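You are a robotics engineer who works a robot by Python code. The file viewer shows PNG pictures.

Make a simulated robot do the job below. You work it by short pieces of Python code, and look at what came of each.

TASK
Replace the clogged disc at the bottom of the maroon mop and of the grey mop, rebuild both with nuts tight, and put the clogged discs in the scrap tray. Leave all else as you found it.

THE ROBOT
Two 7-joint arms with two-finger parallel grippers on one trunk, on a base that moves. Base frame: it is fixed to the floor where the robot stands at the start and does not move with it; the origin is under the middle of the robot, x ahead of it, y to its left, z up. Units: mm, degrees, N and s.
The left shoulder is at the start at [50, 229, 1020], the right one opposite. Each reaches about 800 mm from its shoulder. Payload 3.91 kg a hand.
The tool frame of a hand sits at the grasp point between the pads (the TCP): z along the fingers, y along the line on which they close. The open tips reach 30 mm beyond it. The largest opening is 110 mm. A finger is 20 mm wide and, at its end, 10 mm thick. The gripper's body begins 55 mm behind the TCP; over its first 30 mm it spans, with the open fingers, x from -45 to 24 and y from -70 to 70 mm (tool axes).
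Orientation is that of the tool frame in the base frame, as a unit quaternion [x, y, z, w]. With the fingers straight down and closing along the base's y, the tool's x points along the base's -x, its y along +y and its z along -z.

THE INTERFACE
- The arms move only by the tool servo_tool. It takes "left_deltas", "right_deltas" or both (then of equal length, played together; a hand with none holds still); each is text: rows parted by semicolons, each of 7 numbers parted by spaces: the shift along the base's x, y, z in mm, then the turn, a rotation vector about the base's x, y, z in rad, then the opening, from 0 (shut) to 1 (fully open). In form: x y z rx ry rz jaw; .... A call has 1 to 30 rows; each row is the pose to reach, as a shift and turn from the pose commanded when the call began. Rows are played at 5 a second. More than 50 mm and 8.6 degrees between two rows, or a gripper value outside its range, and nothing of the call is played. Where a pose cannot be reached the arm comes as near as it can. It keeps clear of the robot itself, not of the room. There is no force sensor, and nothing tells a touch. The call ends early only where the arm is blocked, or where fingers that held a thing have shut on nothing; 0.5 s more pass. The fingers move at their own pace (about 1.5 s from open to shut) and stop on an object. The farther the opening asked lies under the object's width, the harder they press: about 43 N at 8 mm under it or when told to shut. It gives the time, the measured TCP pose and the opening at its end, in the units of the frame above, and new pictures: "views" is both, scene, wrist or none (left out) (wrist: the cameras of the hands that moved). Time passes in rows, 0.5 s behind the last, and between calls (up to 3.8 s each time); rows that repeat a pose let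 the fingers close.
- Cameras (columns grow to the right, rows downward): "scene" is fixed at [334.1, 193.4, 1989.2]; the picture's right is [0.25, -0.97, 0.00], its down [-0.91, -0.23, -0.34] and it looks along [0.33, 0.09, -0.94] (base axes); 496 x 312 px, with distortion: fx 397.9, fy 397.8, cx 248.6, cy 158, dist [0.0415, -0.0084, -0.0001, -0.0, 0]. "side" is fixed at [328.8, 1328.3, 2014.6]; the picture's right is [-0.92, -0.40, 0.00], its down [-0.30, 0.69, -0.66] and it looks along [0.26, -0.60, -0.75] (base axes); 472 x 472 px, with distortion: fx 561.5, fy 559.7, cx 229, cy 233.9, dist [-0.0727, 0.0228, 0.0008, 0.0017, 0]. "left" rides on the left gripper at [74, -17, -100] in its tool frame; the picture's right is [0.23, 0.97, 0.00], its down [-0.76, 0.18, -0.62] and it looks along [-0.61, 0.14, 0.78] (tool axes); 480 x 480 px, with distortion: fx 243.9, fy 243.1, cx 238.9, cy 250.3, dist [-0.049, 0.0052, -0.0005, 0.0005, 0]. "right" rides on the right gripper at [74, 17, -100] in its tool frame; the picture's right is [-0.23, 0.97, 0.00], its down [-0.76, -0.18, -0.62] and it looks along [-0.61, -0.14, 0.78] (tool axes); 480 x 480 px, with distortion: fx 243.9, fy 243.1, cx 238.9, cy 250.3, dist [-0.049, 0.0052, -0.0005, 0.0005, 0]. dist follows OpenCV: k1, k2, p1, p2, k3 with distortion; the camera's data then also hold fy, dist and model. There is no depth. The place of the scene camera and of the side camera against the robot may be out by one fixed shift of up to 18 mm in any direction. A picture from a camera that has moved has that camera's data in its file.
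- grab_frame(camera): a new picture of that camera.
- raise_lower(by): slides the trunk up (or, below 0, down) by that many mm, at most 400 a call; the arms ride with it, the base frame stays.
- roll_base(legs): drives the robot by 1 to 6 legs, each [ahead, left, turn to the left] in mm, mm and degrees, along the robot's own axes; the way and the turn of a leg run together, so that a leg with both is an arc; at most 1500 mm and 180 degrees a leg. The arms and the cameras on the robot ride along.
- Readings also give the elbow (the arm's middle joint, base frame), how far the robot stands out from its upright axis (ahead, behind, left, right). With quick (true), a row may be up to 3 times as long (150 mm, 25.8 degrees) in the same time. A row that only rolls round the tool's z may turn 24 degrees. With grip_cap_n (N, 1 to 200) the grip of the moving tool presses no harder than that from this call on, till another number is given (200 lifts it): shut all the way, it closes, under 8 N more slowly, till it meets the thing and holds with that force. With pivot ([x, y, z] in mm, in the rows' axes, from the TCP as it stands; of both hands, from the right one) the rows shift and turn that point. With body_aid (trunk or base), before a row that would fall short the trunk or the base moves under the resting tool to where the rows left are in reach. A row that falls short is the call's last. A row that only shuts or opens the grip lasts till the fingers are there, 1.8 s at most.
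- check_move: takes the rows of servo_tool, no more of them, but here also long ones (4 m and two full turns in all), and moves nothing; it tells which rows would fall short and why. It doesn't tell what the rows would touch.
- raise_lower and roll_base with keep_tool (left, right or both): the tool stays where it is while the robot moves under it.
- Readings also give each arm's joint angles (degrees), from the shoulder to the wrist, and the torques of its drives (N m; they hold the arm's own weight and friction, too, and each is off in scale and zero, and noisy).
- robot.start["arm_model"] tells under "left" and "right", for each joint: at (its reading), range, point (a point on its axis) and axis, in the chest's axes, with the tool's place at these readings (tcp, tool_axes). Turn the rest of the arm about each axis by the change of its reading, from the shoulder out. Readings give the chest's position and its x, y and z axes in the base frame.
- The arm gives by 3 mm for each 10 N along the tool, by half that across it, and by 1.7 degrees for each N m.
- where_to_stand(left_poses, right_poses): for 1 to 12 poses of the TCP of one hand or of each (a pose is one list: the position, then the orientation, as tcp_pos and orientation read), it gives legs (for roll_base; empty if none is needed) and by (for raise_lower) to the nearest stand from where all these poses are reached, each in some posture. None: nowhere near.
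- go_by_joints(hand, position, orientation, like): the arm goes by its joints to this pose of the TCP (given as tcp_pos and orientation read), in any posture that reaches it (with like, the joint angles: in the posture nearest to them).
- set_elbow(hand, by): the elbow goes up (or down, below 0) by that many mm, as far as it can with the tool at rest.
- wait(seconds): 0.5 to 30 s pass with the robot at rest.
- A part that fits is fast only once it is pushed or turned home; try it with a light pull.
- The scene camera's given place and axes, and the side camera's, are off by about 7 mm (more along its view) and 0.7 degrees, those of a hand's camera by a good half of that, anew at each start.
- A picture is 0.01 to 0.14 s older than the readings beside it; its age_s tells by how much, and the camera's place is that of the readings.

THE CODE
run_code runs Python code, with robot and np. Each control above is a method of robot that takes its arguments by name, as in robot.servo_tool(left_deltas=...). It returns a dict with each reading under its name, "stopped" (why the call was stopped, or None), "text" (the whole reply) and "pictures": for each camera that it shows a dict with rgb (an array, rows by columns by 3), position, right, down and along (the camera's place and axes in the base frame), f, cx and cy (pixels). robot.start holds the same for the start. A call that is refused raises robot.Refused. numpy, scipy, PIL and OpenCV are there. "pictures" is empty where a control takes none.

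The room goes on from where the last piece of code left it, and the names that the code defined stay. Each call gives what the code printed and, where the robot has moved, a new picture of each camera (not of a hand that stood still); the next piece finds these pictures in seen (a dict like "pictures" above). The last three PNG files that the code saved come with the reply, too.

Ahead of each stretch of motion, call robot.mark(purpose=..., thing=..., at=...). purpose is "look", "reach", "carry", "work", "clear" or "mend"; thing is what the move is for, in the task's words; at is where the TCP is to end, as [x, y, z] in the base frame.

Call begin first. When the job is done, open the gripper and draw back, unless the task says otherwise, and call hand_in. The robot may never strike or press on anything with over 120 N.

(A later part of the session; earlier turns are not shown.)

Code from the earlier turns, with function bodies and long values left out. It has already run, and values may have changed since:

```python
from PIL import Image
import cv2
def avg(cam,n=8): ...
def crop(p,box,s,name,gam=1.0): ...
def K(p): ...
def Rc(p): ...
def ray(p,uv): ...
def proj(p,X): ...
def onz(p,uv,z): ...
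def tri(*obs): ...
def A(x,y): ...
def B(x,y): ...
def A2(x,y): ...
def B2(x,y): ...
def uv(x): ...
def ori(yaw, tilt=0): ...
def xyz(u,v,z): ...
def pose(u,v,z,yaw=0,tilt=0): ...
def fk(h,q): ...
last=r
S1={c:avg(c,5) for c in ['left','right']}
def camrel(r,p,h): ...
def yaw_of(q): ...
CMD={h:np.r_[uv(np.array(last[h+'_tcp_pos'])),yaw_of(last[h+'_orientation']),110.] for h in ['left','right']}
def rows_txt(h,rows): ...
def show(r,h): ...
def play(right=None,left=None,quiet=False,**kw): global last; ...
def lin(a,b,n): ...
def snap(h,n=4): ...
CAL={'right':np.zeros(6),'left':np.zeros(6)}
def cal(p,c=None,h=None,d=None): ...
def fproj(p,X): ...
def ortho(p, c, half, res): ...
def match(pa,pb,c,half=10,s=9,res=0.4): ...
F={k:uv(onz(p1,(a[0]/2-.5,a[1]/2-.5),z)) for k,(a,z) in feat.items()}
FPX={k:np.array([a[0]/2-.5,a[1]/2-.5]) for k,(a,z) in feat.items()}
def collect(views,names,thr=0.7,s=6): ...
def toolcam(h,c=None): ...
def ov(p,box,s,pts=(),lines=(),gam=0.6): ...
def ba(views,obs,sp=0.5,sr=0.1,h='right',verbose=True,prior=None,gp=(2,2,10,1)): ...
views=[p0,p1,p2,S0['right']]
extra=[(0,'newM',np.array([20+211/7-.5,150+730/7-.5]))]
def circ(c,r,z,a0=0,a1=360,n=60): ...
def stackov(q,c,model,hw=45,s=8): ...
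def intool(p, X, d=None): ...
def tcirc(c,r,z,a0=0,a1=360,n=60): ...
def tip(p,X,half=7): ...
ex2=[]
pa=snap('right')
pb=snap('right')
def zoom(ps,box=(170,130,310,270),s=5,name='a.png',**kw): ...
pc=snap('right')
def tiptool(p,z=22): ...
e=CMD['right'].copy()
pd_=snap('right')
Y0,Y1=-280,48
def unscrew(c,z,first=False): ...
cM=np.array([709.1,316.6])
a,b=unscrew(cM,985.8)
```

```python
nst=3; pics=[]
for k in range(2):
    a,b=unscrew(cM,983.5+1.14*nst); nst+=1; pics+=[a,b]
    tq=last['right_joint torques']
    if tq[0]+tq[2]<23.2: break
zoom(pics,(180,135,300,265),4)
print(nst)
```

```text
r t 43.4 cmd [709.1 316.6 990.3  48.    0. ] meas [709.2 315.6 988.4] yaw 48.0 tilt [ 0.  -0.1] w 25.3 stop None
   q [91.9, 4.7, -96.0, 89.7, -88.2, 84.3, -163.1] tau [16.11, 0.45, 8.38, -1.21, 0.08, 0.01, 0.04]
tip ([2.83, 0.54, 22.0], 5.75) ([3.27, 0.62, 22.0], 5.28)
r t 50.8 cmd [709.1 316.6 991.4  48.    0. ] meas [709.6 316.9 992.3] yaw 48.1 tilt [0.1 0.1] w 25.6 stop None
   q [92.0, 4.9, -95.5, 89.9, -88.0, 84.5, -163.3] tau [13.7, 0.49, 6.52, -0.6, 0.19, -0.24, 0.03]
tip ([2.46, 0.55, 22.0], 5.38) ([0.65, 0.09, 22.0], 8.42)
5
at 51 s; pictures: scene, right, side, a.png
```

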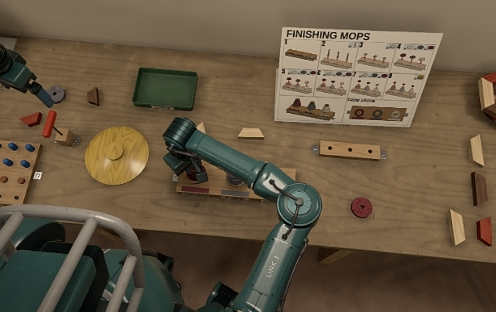

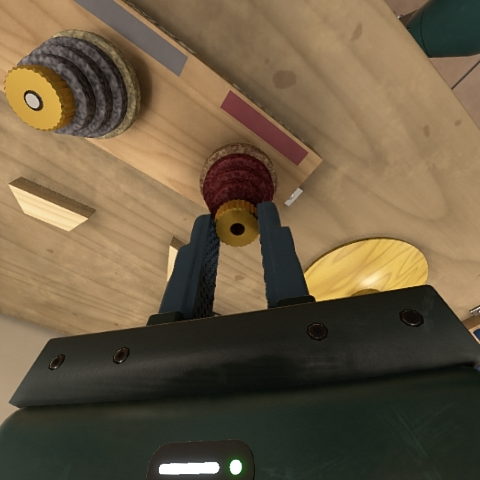

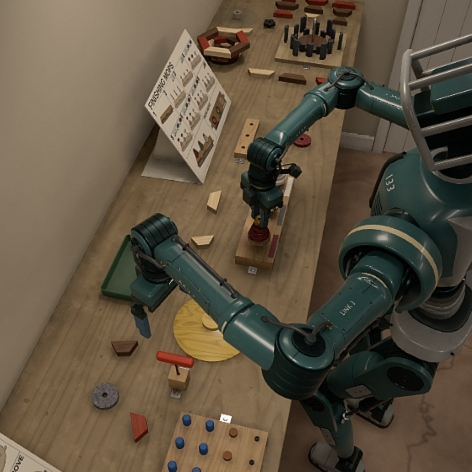

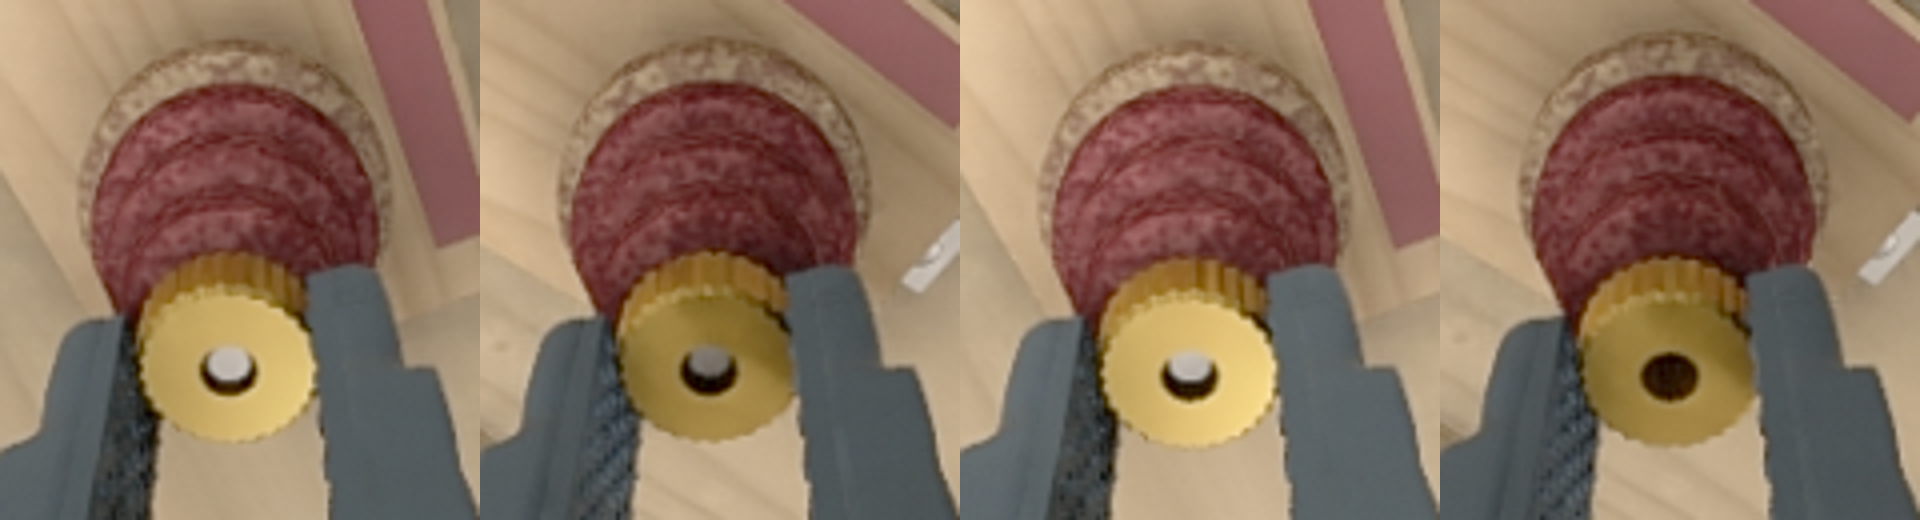

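```python
def path(h,wps,acc=450.,start=None):
    """wps: (pose5, vmax, blend radius); gives rows at 5 Hz along a rounded path"""
    P=[np.array(CMD[h] if start is None else start,float)]+[np.array(w[0],float) for w in wps]
    pts=[P[0]];vm=[wps[0][1]]
    for i in range(1,len(P)):
        v=wps[i-1][1]; L=np.linalg.norm(P[i][:3]-P[i-1][:3])
        if i<len(P)-1 and wps[i-1][2]>0:
            L2=np.linalg.norm(P[i+1][:3]-P[i][:3]); rem=np.linalg.norm(P[i][:3]-pts[-1][:3])
            a=P[i]+(P[i-1]-P[i])*min(wps[i-1][2],rem*.95)/L; b=P[i]+(P[i+1]-P[i])*min(wps[i-1][2],L2*.55)/L2
            n=max(2,int(L*2)); pts+=lin(pts[-1],a,n); vm+=[v]*n
            for t in np.linspace(0,1,41)[1:]: pts.append((1-t)**2*a+2*t*(1-t)*P[i]+t*t*b); vm.append(v*(1-t)+wps[i][1]*t)
        else:
            n=max(4,int(L*2)); pts+=lin(pts[-1],P[i],n); vm+=[v]*n
    pts=np.array(pts); vm=np.array(vm,float); d=np.diff(pts,axis=0); ds=np.linalg.norm(d[:,:3],axis=1)+1e-9
    vm[1:]=np.minimum(vm[1:],41*ds/(abs(d[:,3])+1e-9))
    T=d[:,:3]/ds[:,None]; kap=np.linalg.norm(np.diff(T,axis=0),axis=1)/ds[1:]
    vm[1:-1]=np.minimum(vm[1:-1],np.sqrt(acc/(kap+1e-9))); vm[0]=vm[-1]=5
    for i in range(1,len(vm)): vm[i]=min(vm[i],np.sqrt(vm[i-1]**2+2*acc*ds[i-1]))
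    for i in range(len(vm)-2,-1,-1): vm[i]=min(vm[i],np.sqrt(vm[i+1]**2+2*acc*ds[i]))
    t=np.r_[0,np.cumsum(2*ds/(vm[1:]+vm[:-1]))]; n=int(np.ceil(t[-1]/0.2))
    return [np.array([np.interp(t[-1]*(k+1)/n,t,pts[:,j]) for j in range(5)]) for k in range(n)]
def mark(p,thing,w): robot.mark(purpose=p,thing=thing,at=[round(float(a),1) for a in xyz(*w[:3])])
PARK={'nut':(607,368),1:(607,303),2:(607,235),3:(607,158)}
ZT=842.
u_,v_=PARK['nut']
mark('carry','nut of the maroon mop',[u_,v_,ZT+32])
rows=path('right',[([*cM,1003,48,0],40,0),([*cM,1016,48,0],100,12),([u_+10,v_-5,1000,25,0],200,50),([u_,v_,ZT+70,0,0],200,15),([u_,v_,ZT+38,0,0],80,0)])
print(np.array(rows))
play(right=rows); p4=snap('right')
views2=views+[pd_,p4]
obs=collect(views2,[k for k in FPX if 'nut' not in k],s=6)+extra+ex2
print([k for i,k,_ in obs if i==6])
c,X,D=ba(views2,obs)
```

```text
[[ 709.1  316.6  997.7   48.     0. ]
 [ 709.   316.6 1006.1   48.     0. ]
 [ 702.5  319.9 1014.3   46.4    0. ]
 [ 684.3  329.1 1011.7   41.8    0. ]
 [ 654.6  344.1 1006.2   34.3    0. ]
 [ 631.1  355.9  994.2   26.4    0. ]
 [ 617.3  362.8  974.9   18.5    0. ]
 [ 611.7  365.6  953.4   11.8    0. ]
 [ 609.4  366.8  933.4    6.1    0. ]
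 [ 607.2  367.9  905.9    0.4    0. ]
 [ 607.   368.   889.1    0.     0. ]
 [ 607.   368.   880.     0.     0. ]]
r t 53.4 cmd [607. 368. 880.   0.   0.] meas [606.9 369.1 881. ] yaw 0.1 tilt [-0.1  0.1] w 25.6 stop None
   q [83.0, -0.5, -108.2, 103.0, -101.2, 73.9, -93.8] tau [11.98, -0.03, 5.93, 1.06, 0.23, -0.21, 0.09]
['spot6']
cal [ 1.3  -4.09  2.77  0.44 -0.08 -0.13  0.52  9.67] [0.19 0.2  0.6  0.07 0.07 0.06 0.19 0.08] rms px 0.09755883873119958 cost 30.780538050566392
[[-0.6  -0.09  0.22  0.03  0.05  0.06]
 [-0.38 -0.21  0.54  0.    0.02 -0.12]
 [ 0.95 -0.19 -0.88  0.02 -0.02  0.04]
 [ 0.2  -0.12  0.22 -0.04 -0.12 -0.02]
 [-0.2   0.59 -0.75 -0.06  0.01 -0.  ]
 [-0.31 -0.    0.26 -0.    0.05  0.03]
 [ 0.55  0.09  0.1   0.01 -0.05 -0.03]]
BL [757.97 371.46 875.53] [0.44 0.41 0.94] 3
FL [660.07 370.6  875.29] [0.36 0.4  0.87] 4
lab1 [675.72 356.76 876.32] [0.35 0.37 0.92] 4
lab2 [664.28 356.93 875.73] [0.34 0.36 0.84] 5
lab3 [675.49 242.54 875.33] [0.35 0.35 0.91] 5
newM [ 670.64 -165.72  850.24] [0.98 1.25 1.42] 2
nutG [709.89 202.86 961.51] [0.36 0.48 0.71] 3
nutM [709.38 317.29 961.32] [0.31 0.27 0.62] 4
s1 [864.45 349.56 859.76] [0.78 0.46 1.04] 2
s2 [890.21 328.59 859.79] [0.88 0.48 1.06] 2
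s3 [833.77 306.49 858.96] [0.66 0.4  0.97] 4
s4 [838.47 339.98 859.79] [0.66 0.42 0.97] 3
s5 [882.05 201.42 859.65] [0.9  0.66 1.1 ] 3
s6 [859.32 134.91 857.24] [0.92 1.06 1.44] 2
spot1 [632.6  310.25 839.17] [0.39 0.32 1.04] 5
spot2 [584.58 448.31 839.53] [0.54 0.69 1.03] 4
spot3 [940.03 266.58 839.7 ] [1.11 0.57 1.17] 4
spot4 [951.15 180.85 839.75] [1.24 0.83 1.3 ] 3
spot5 [594.98  76.88 839.5 ] [0.71 1.04 1.4 ] 3
spot6 [560.98 466.77 839.16] [0.54 0.71 0.96] 4
at 53 s; pictures: scene, right, side
```

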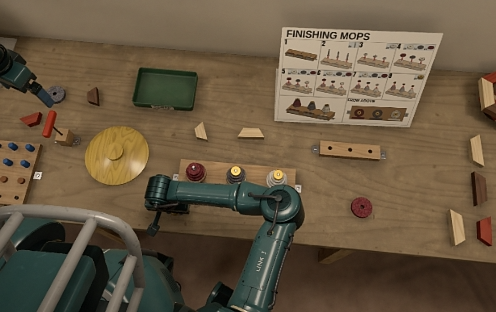

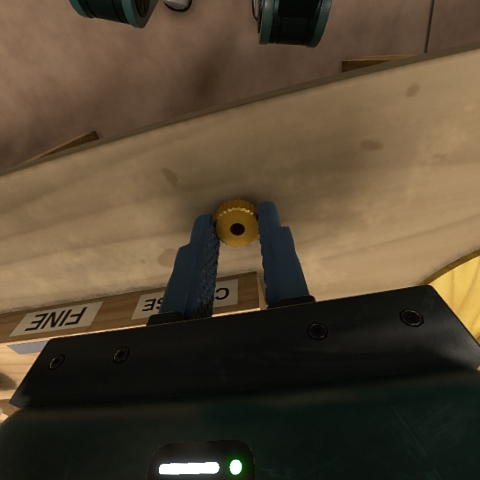

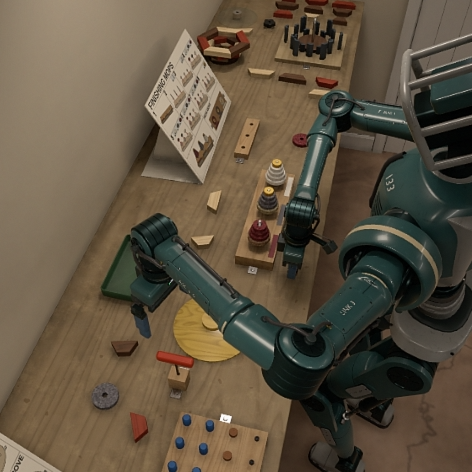

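```python
CAL['right']=c; F.update(X); views=views2
ZT=839.5
play(right=path('right',[([u_,v_,870.0,0,0],30,0)])); p5=snap('right')
zoom([p4,p5])
print(uv(p4['position']),uv(p5['position']),last['right_elbow'],last['chest position'])
```

```text
r t 54.2 cmd [607. 368. 870.   0.   0.] meas [607.3 368.3 873.2] yaw 0.1 tilt [-0.1  0. ] w 25.6 stop None
   q [82.3, -0.7, -108.9, 102.6, -101.9, 73.4, -93.9] tau [8.95, -0.58, 2.45, -0.09, 0.16, -0.2, 0.1]
[534.2 385.6 980.3] [533.2 386.  974.4] [549.3, 176.1, 1151.1] [235.7, 443.8, 1200.6]
at 54 s; pictures: scene, right, side, a.png
```

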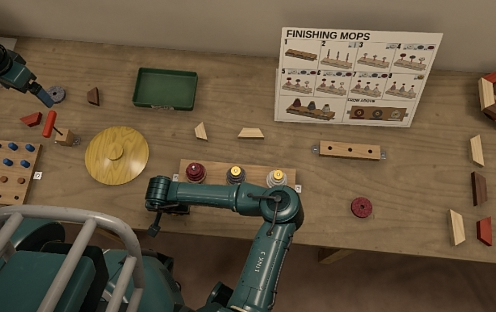

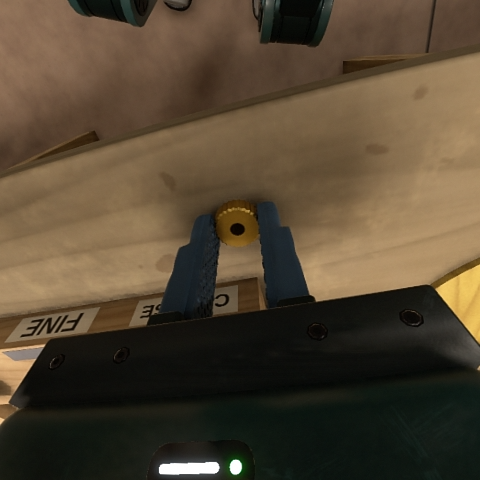

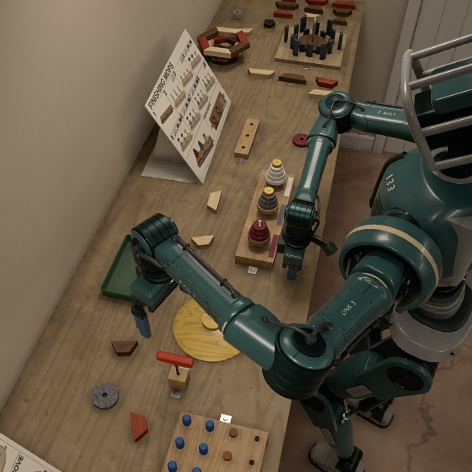

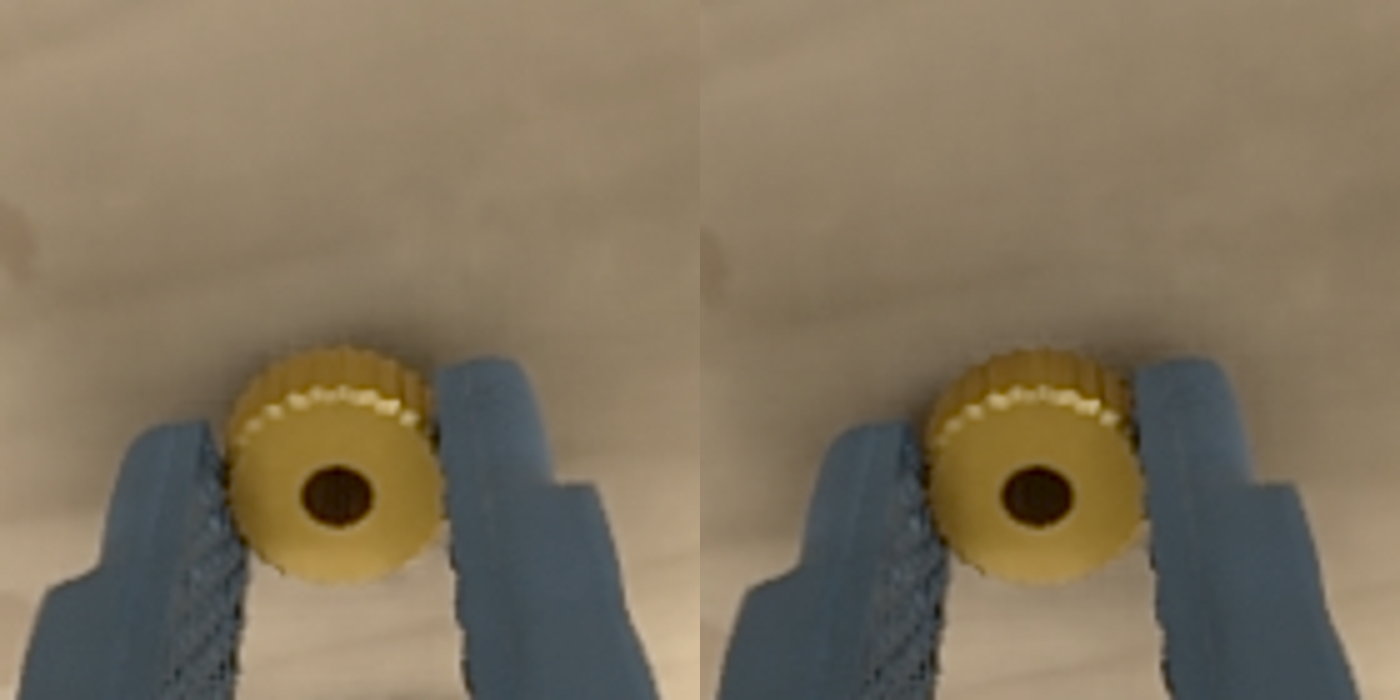

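```python
ZT=841.2
DZ={1:972,2:960,3:948,4:936}; DD={1:34,2:42,3:50,4:58}
NAME={1:'top disc',2:'second disc',3:'third disc',4:'clogged disc'}
def release(h,jaw,dz=0):
    o=CMD[h].copy(); o[4]=jaw; o[2]+=dz; mark('clear',THING[0],o); play(**{h:[o]},quiet=True)
THING=['nut of the maroon mop']
def to_stack(c,k,col):
    s=CMD['right']; j=DD[k]+14; THING[0]='%s of the %s mop'%(NAME[k],col)
    mark('reach',THING[0],[*c,DZ[k]])
    d=np.array(c)-s[:2]
    play(right=path('right',[([s[0],s[1],ZT+70,0,s[4]],150,15),([*(s[:2]+.12*d),1012,0,j],220,50),([*c,1016,0,j],200,18),([*c,DZ[k],0,j],110,0)]))
    return snap('right')
release('right',38,2.5)
p=to_stack(cM,1,'maroon')
print(tiptool(p,DZ[1]-961.8))
zoom([p],(160,130,320,290),6)
```

```text
r t 57.8 cmd [709.1 316.6 972.    0.   48. ] meas [710.2 316.5 972.3] yaw 0.1 tilt [-0.2  0.1] w 48.2 stop None
   q [90.5, 4.6, -97.3, 89.2, -89.1, 82.6, -115.5] tau [13.65, 0.59, 6.26, -0.18, 0.2, -0.15, 0.03]
([2.59, 0.46, 10.2], 7.76)
at 58 s; pictures: scene, right, side, a.png
```

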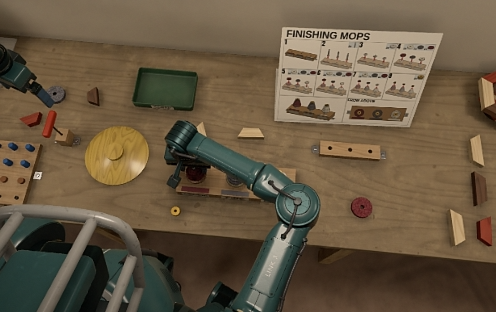

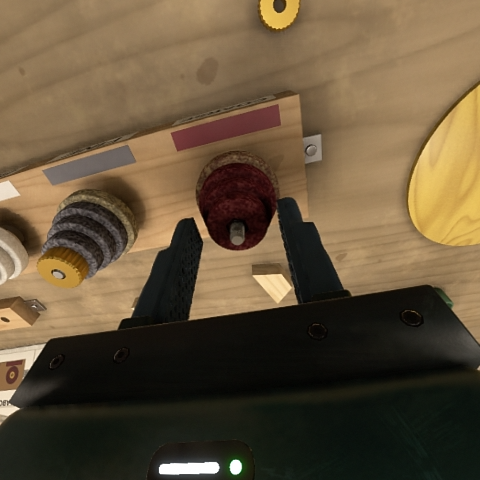

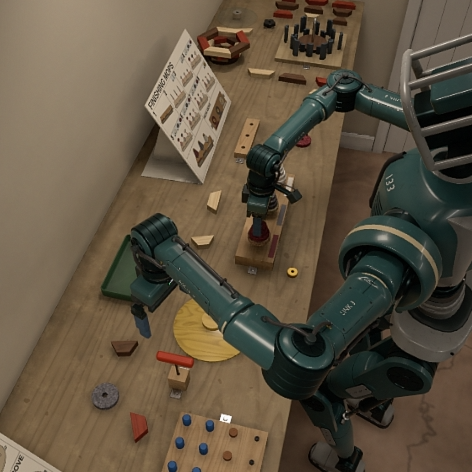

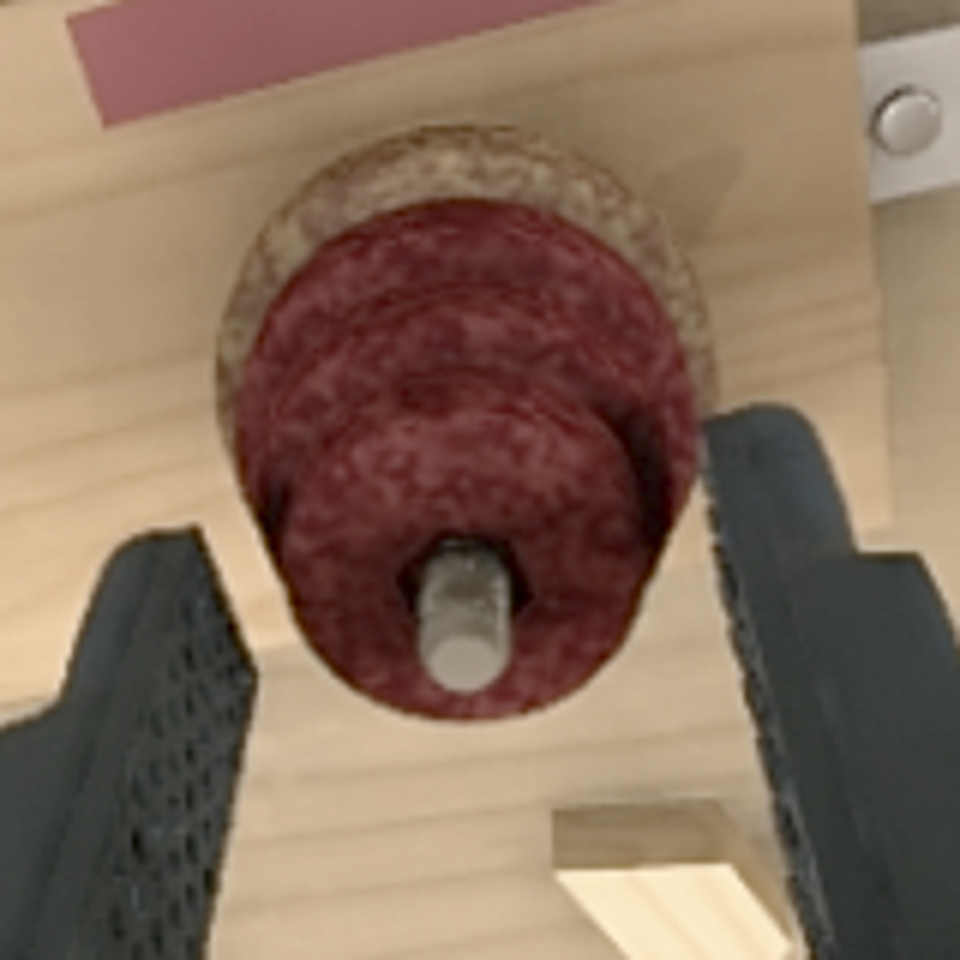

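```python
REC={}
def gam(a,g=.6): return (255*(a/255.)**g).astype(np.uint8)
def take_off(c,k,col):
    s=CMD['right'].copy(); s[4]=0
    play(right=[s]); REC[col,k,'on']=snap('right')
    assert abs(last['right_width']-DD[k])<3.5
    u_,v_=PARK[k]; d=np.array(c)-[u_,v_]
    mark('carry',THING[0],[u_,v_,873])
    play(right=path('right',[([*s[:2],997,0,0],55,0),([*s[:2],1018,0,0],110,14),([u_+.12*d[0],v_+.12*d[1],1008,0,0],200,50),([u_,v_,ZT+75,0,0],200,15),([u_,v_,881,0,0],110,0),([u_,v_,873,0,0],30,0)]))
    REC[col,k,'down']=snap('right')
take_off(cM,1,'maroon')
zoom([REC['maroon',1,'on'],REC['maroon',1,'down']])
```

```text
r t 58.6 cmd [709.1 316.6 972.    0.    0. ] meas [710.1 316.5 972.3] yaw 0.1 tilt [-0.2  0.1] w 34.1 stop None
   q [90.5, 4.6, -97.3, 89.2, -89.1, 82.6, -115.6] tau [13.88, 0.23, 6.5, -0.89, 0.25, -0.14, 0.06]
r t 61.7 cmd [607. 303. 873.   0.   0.] meas [606.9 303.6 874.8] yaw 0.1 tilt [-0.1  0.1] w 34.1 stop None
   q [82.6, 11.5, -108.8, 109.5, -103.9, 73.5, -98.8] tau [10.66, -0.65, 4.33, 0.41, 0.29, -0.38, 0.0]
at 62 s; pictures: scene, right, side, a.png
```

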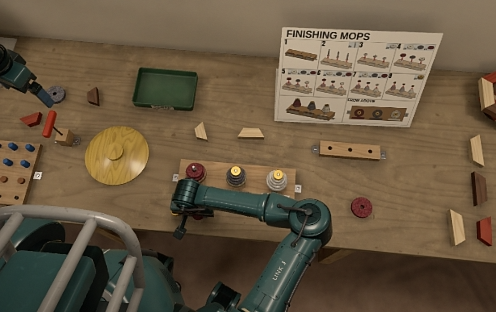

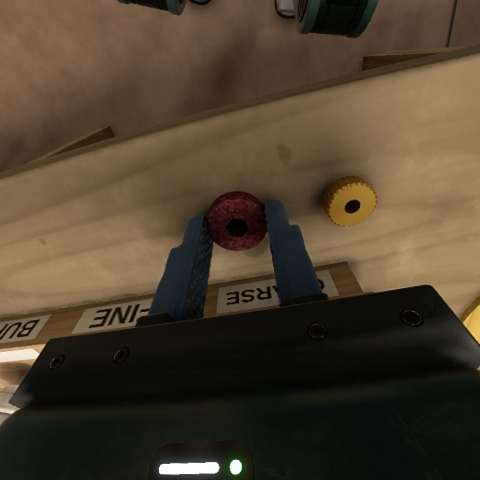

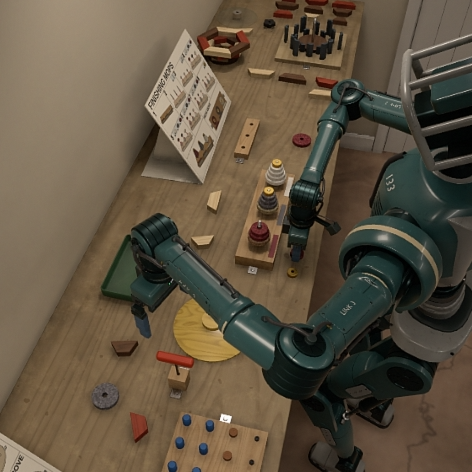

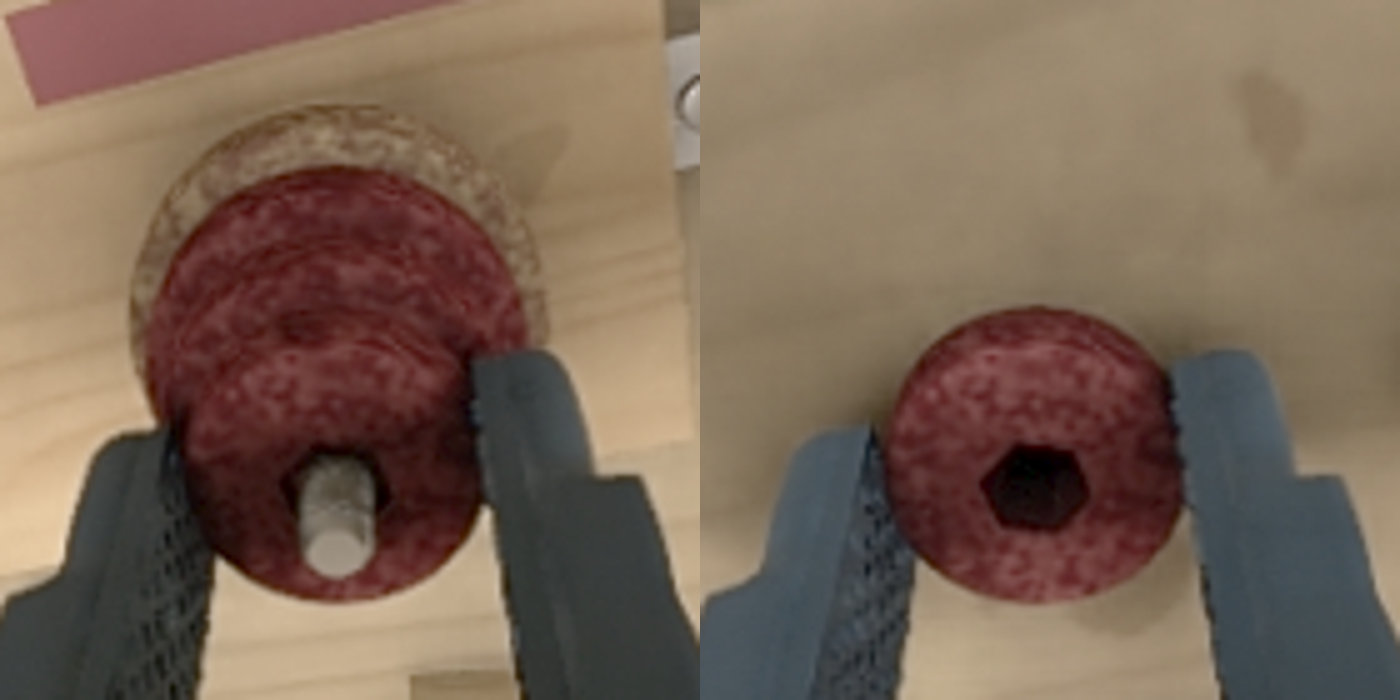

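```python
release('right',DD[1]+12,1.0)
p=to_stack(cM,2,'maroon')
def tortho(p,z,half=35,res=0.1,c=(0,0)):
    # top view in the tool's axes: up = -x (away from camera), left = +y
    tc=toolcam(p['hand']); g=np.arange(-half,half+res/2,res); dx,dy=np.meshgrid(g,-g,indexing='ij')
    px=fproj(tc,np.stack([c[0]+dx,c[1]+dy,z+0*dx],-1)).astype(np.float32)
    return cv2.remap(p['rgb'],px[...,0],px[...,1],cv2.INTER_CUBIC)
def discov(p,r_,z=20.5,c=(0,0),box=(160,130,320,290),s=5):
    tc=toolcam(p['hand'])
    return ov(p,box,s,lines=[fproj(tc,tcirc(c,r_,z,0,200)),fproj(tc,tcirc(c,r_,z+12,0,80))])
Image.fromarray(np.hstack([discov(REC['maroon',1,'down'],17),discov(p,21)])).save('a.png')
```

```text
r t 65.3 cmd [709.1 316.6 960.    0.   56. ] meas [709.4 316.4 959. ] yaw 0.2 tilt [ 0.1 -0.2] w 56.1 stop None
   q [89.5, 4.3, -98.5, 89.2, -90.6, 81.6, -115.2] tau [14.49, 0.44, 6.11, -0.05, 0.18, -0.21, 0.11]
at 65 s; pictures: scene, right, side, a.png
```

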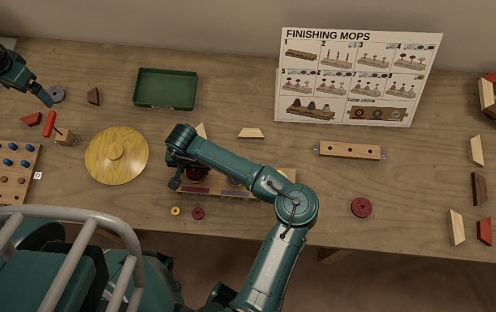

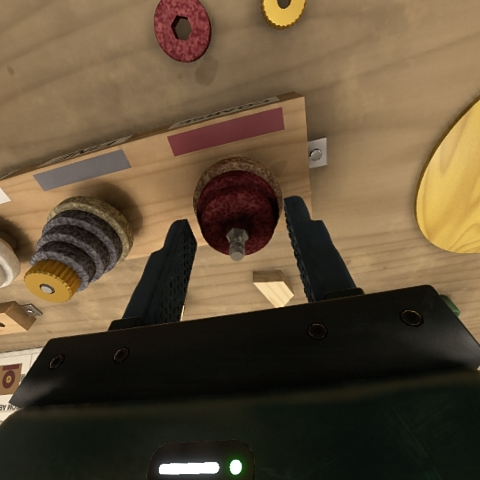

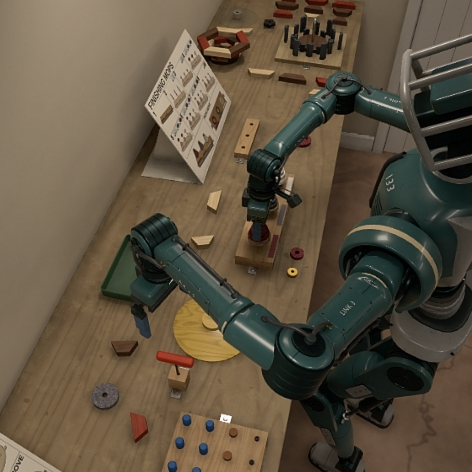

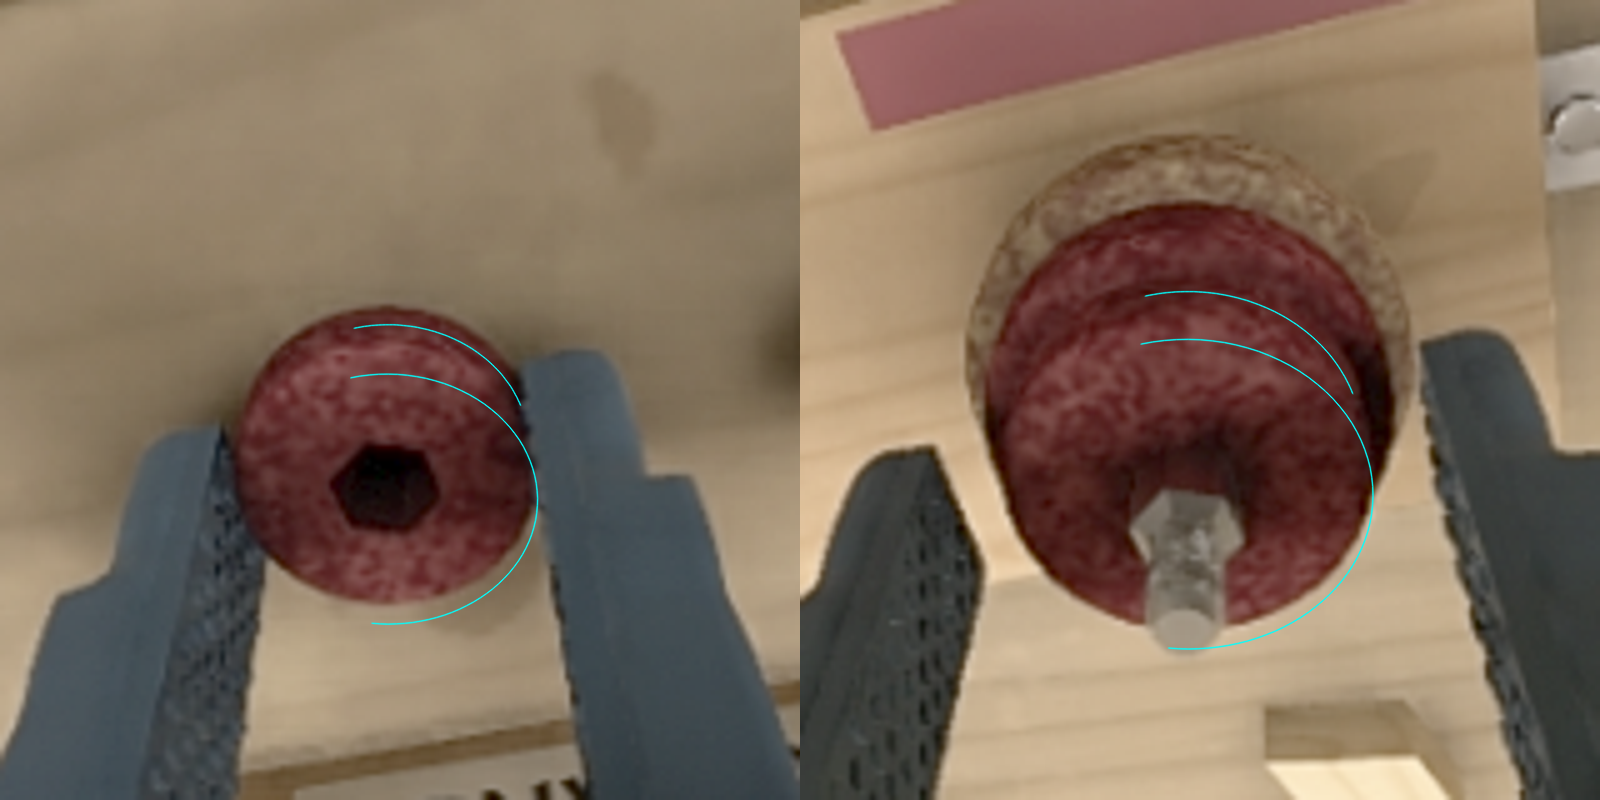

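```python
take_off(cM,2,'maroon')
release('right',DD[2]+12,1.0)
p=to_stack(cM,3,'maroon')
Image.fromarray(np.hstack([discov(REC['maroon',2,'down'],21),discov(p,25)])).save('a.png')
```

```text
r t 66.3 cmd [709.1 316.6 960.    0.    0. ] meas [709.1 315.3 958.9] yaw 0.2 tilt [ 0.1 -0.2] w 41.8 stop None
   q [89.6, 4.4, -98.4, 89.3, -90.6, 81.7, -115.1] tau [13.9, 0.38, 6.43, -0.39, 0.21, -0.11, 0.06]
r t 69.6 cmd [607. 235. 873.   0.   0.] meas [606.4 236.9 876. ] yaw 0.2 tilt [ 0.2 -0.1] w 41.8 stop None
   q [82.4, 24.0, -108.2, 114.4, -105.8, 73.9, -106.5] tau [10.42, 0.09, 4.31, 0.44, 0.13, -0.47, 0.03]
r t 73.4 cmd [709.1 316.6 948.    0.   64. ] meas [710.1 316.2 947.4] yaw -0.2 tilt [-0.1 -0.2] w 63.7 stop None
   q [88.6, 3.9, -99.6, 88.4, -91.1, 80.5, -115.1] tau [13.76, 0.44, 5.82, 0.11, 0.17, -0.2, 0.11]
at 73 s; pictures: scene, right, side, a.png
```

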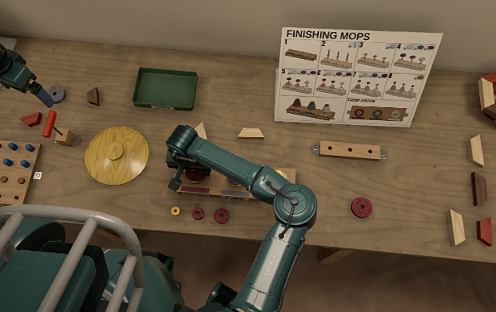

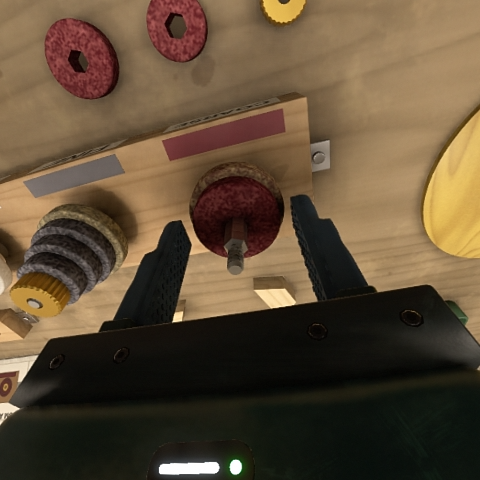

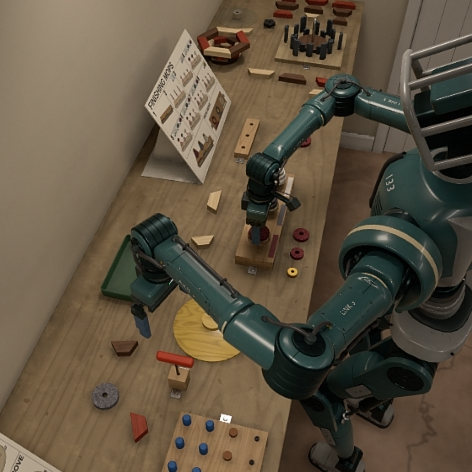

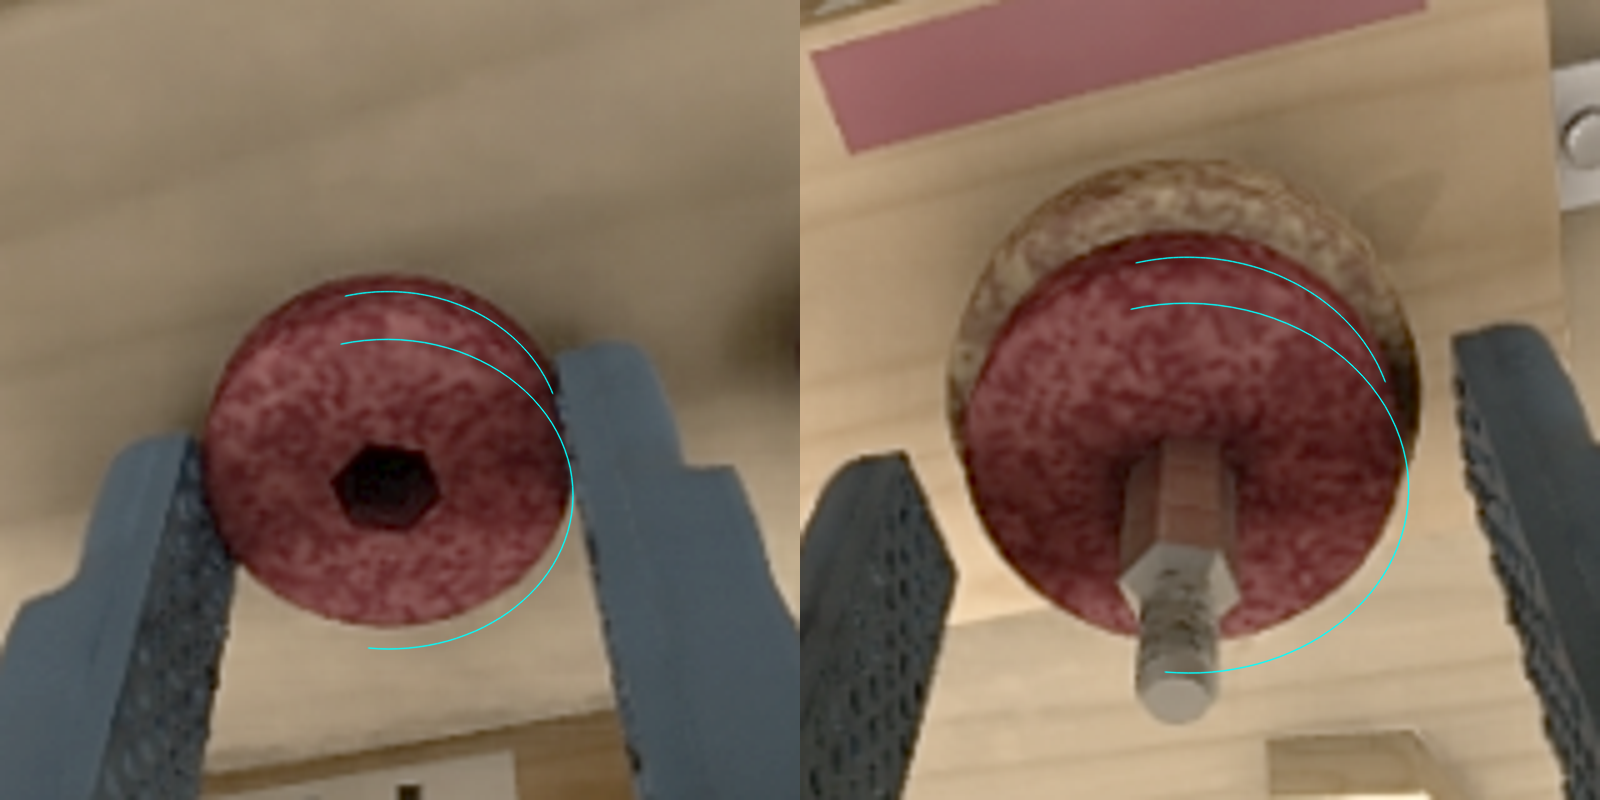

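```python
pl=[REC['maroon',1,'on'],REC['maroon',2,'on'],p]
tc=toolcam('right')
ims=[]
for q in pl:
    zt=q['cmd'][2]-961.5
    ims.append(ov(q,(212,205,262,285),12,lines=[fproj(tc,tcirc((0,0),3,zt))]))
Image.fromarray(np.hstack(ims)).save('a.png')
views3=views+pl
obs=collect(views3,[k for k in FPX if 'nut' not in k],s=6)+extra+ex2
print([[k for i,k,_ in obs if i==j] for j in (7,8,9)])
c,X,D=ba(views3,obs,verbose=False); print(c,CAL['right'],X['nutM'],X['spot1'])
for j in (7,8,9): print(intool(views3[j],X['nutM'],D[j]),D[j])
```

```text
[['BL', 'FL', 'lab1', 'lab2', 'lab3', 's3', 'spot1'], ['FL', 'lab1', 'lab2', 'lab3', 's3', 's4'], ['FL', 'lab1', 'lab2', 'lab3', 's4']]
[ 1.3 -4.1  2.6  0.4 -0.1 -0.1] [ 1.3 -4.1  2.8  0.4 -0.1 -0.1] [709.4 317.4 960.9] [632.5 310.3 838.6]
[ 0.5 -0.1 11.4] [-0.9 -0.   0.3  0.   0.   0. ]
[-0.4  0.  -0.6] [ 0.4  0.1  0.1 -0.  -0.   0. ]
[  0.9  -0.5 -12.5] [ 0.4 -0.3  0.1 -0.  -0.  -0.1]
at 73 s; pictures: a.png
```

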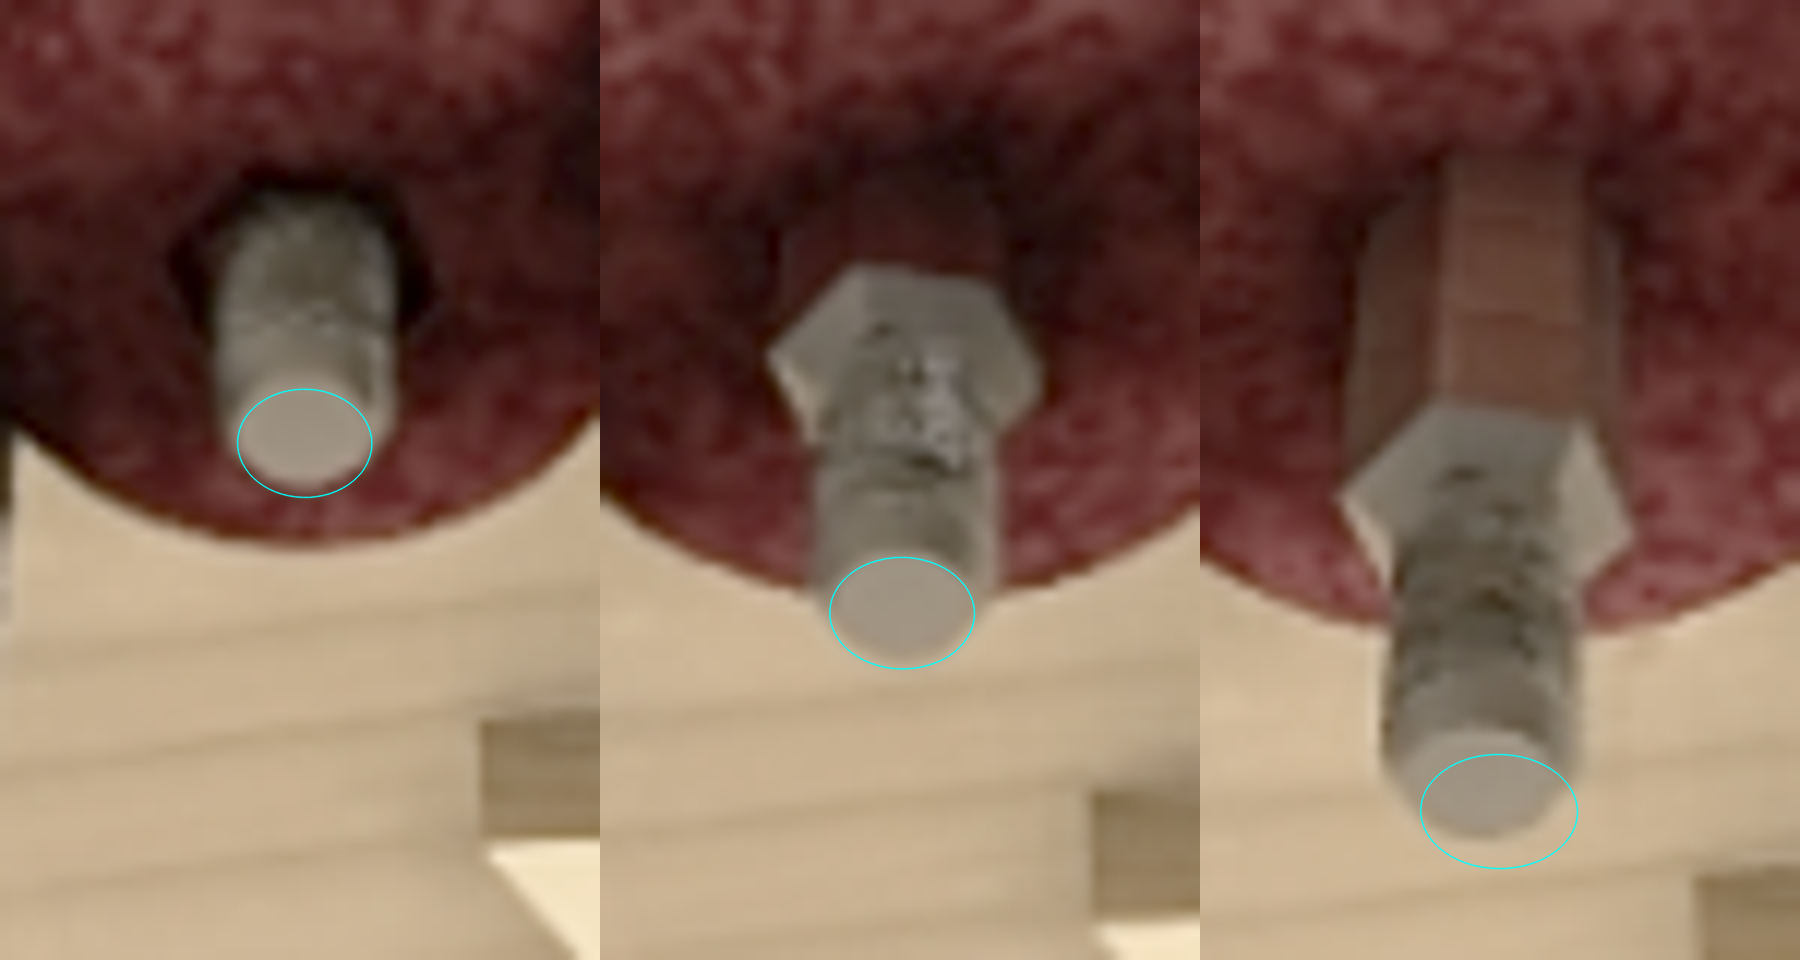

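```python
CAL['right']=c; F.update(X); views=views3
ZT=839.2
play(right=[[708.6,316.4,944.5,0,58]],quiet=True)
take_off(cM,3,'maroon')
Image.fromarray(np.hstack([discov(REC['maroon',3,'on'],25,21.5),discov(REC['maroon',3,'down'],25,21.5)])).save('a.png')
print(uv(REC['maroon',3,'down']['position']))
```

```text
r t 75.1 cmd [708.6 316.4 944.5   0.    0. ] meas [708.6 316.1 944.5] yaw -0.2 tilt [-0.1 -0.2] w 50.1 stop None
   q [88.3, 4.0, -99.8, 88.5, -91.4, 80.2, -115.0] tau [14.06, -0.09, 5.96, -0.2, 0.22, -0.15, 0.06]
r t 79.1 cmd [607. 158. 873.   0.   0.] meas [608.8 158.7 873.3] yaw -0.2 tilt [-0.1 -0.2] w 50.1 stop None
   q [82.6, 37.2, -108.3, 115.4, -105.7, 72.6, -118.2] tau [11.85, -0.07, 5.23, 1.07, 0.23, -0.14, 0.06]
[534.3 176.6 973. ]
at 79 s; pictures: scene, right, side, a.png
```

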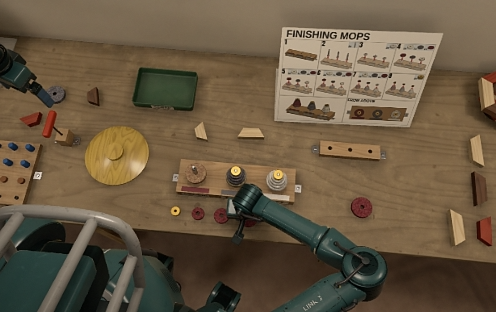

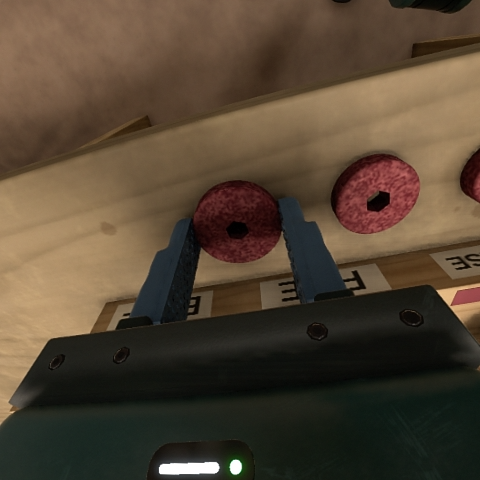

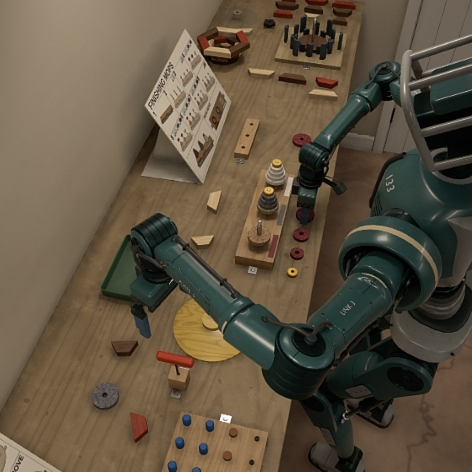

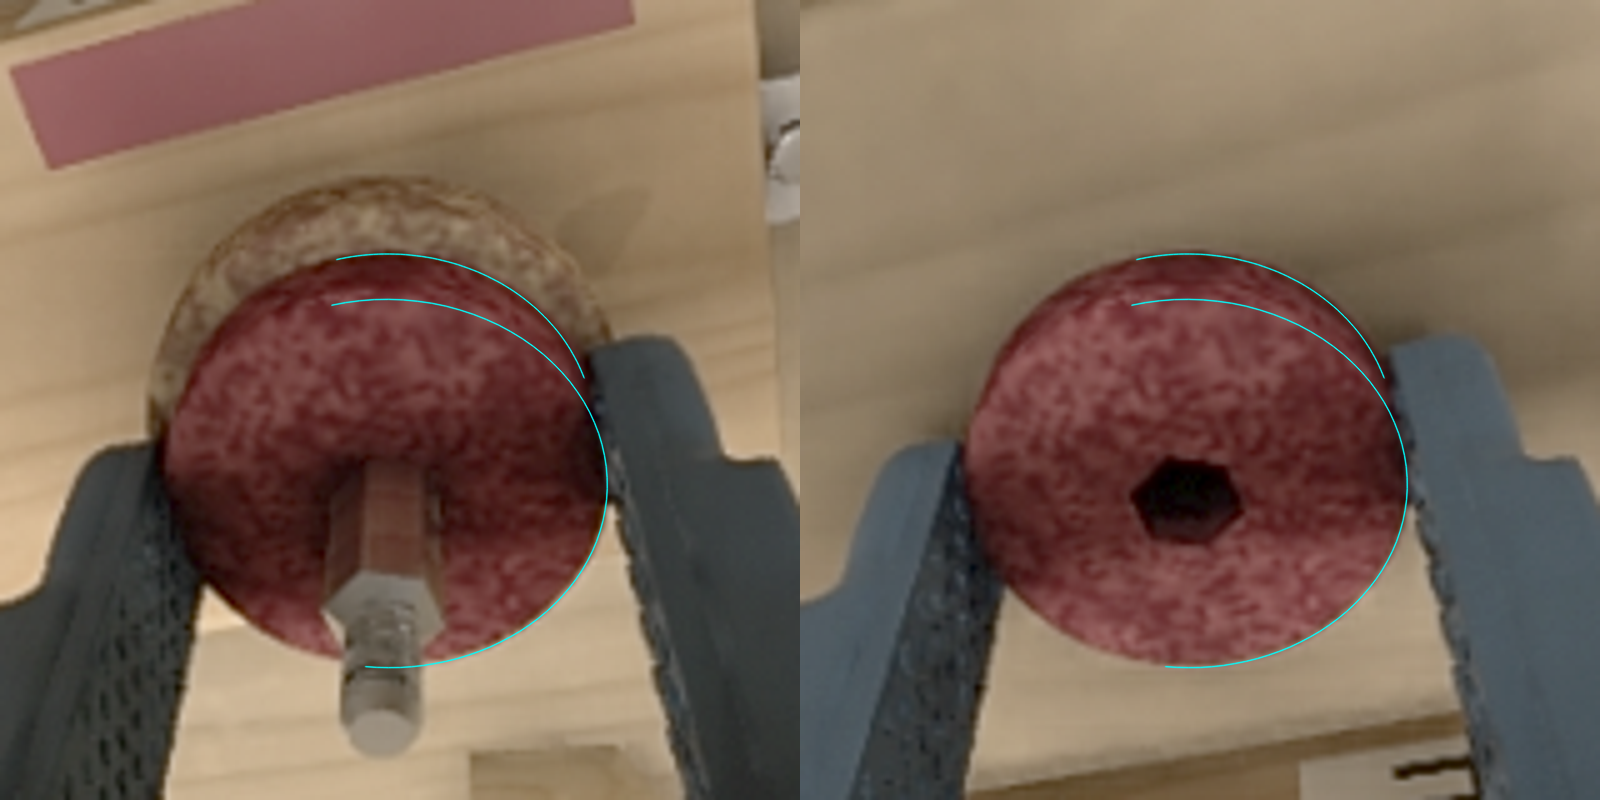

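```python
release('right',DD[3]+12,0)
s=CMD['right'].copy()
rr=path('right',[([s[0],s[1],922,0,s[4]],120,18),([612,-50,930,-18,76],220,50),([670.5,-165.7,905,-30,80],180,0)])
ll=path('left',[([720,350,1075,-30,78],220,40),([709.4,317.2,1015,-30,74],150,0)])
THING[0]='clogged disc of the maroon mop'; mark('reach','clogged disc of the maroon mop (left hand) and new maroon disc (right hand)',[709.4,317.2,932])
play(right=rr,left=ll); pr=snap('right'); pl1=snap('left')
Image.fromarray(gam(ortho(cal(pr),[670.5,-165.7,851.5],40,0.1)[0])).save('a.png')
tcl=toolcam('left'); ims=[]
for q,w in ((S1['left'],110),(pl1,last['left_width'])):
    col=[]
    for s in (-1,1):
        pts=fproj(tcl,[[10,s*w/2,30],[-10,s*w/2,30]]); c=np.round(pts[0]).astype(int); print(w,s,c-[25,15],pts[:2])
        col.append(ov(q,(c[0]-25,c[1]-15,c[0]+25,c[1]+45),10,pts))
    ims.append(np.hstack(col))
Image.fromarray(np.vstack(ims)).save('b.png')
```

```text
r t 82.2 cmd [ 670.5 -165.7  905.   -30.    80. ] meas [ 638.5 -103.9  918.6] yaw -23.5 tilt [0.  0.1] w 77.7 stop None
   q [87.6, 59.2, -103.2, 88.7, -90.7, 74.7, -146.8] tau [11.88, -0.06, 6.36, -0.55, 0.28, -0.04, 0.08]
l t 82.2 cmd [ 709.4  317.2 1015.   -30.    74. ] meas [ 721.2  359.4 1067.9] yaw -29.7 tilt [ 0.1 -0.1] w 78.2 stop None
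   q [-66.8, 146.6, 73.6, 110.7, 107.1, -80.4, 63.3] tau [15.91, -0.05, 4.97, -1.81, -0.05, 0.13, -0.16]
110 -1 [122 165] [[147.2 180.1]
 [147.  210.7]]
110 1 [304 204] [[328.7 218.6]
 [315.4 243.5]]
78.2 -1 [151 171] [[175.6 185.9]
 [173.2 215.7]]
78.2 1 [280 198] [[305.  213.4]
 [293.2 239.1]]
at 83 s; pictures: scene, right, left, side, a.png, b.png
```

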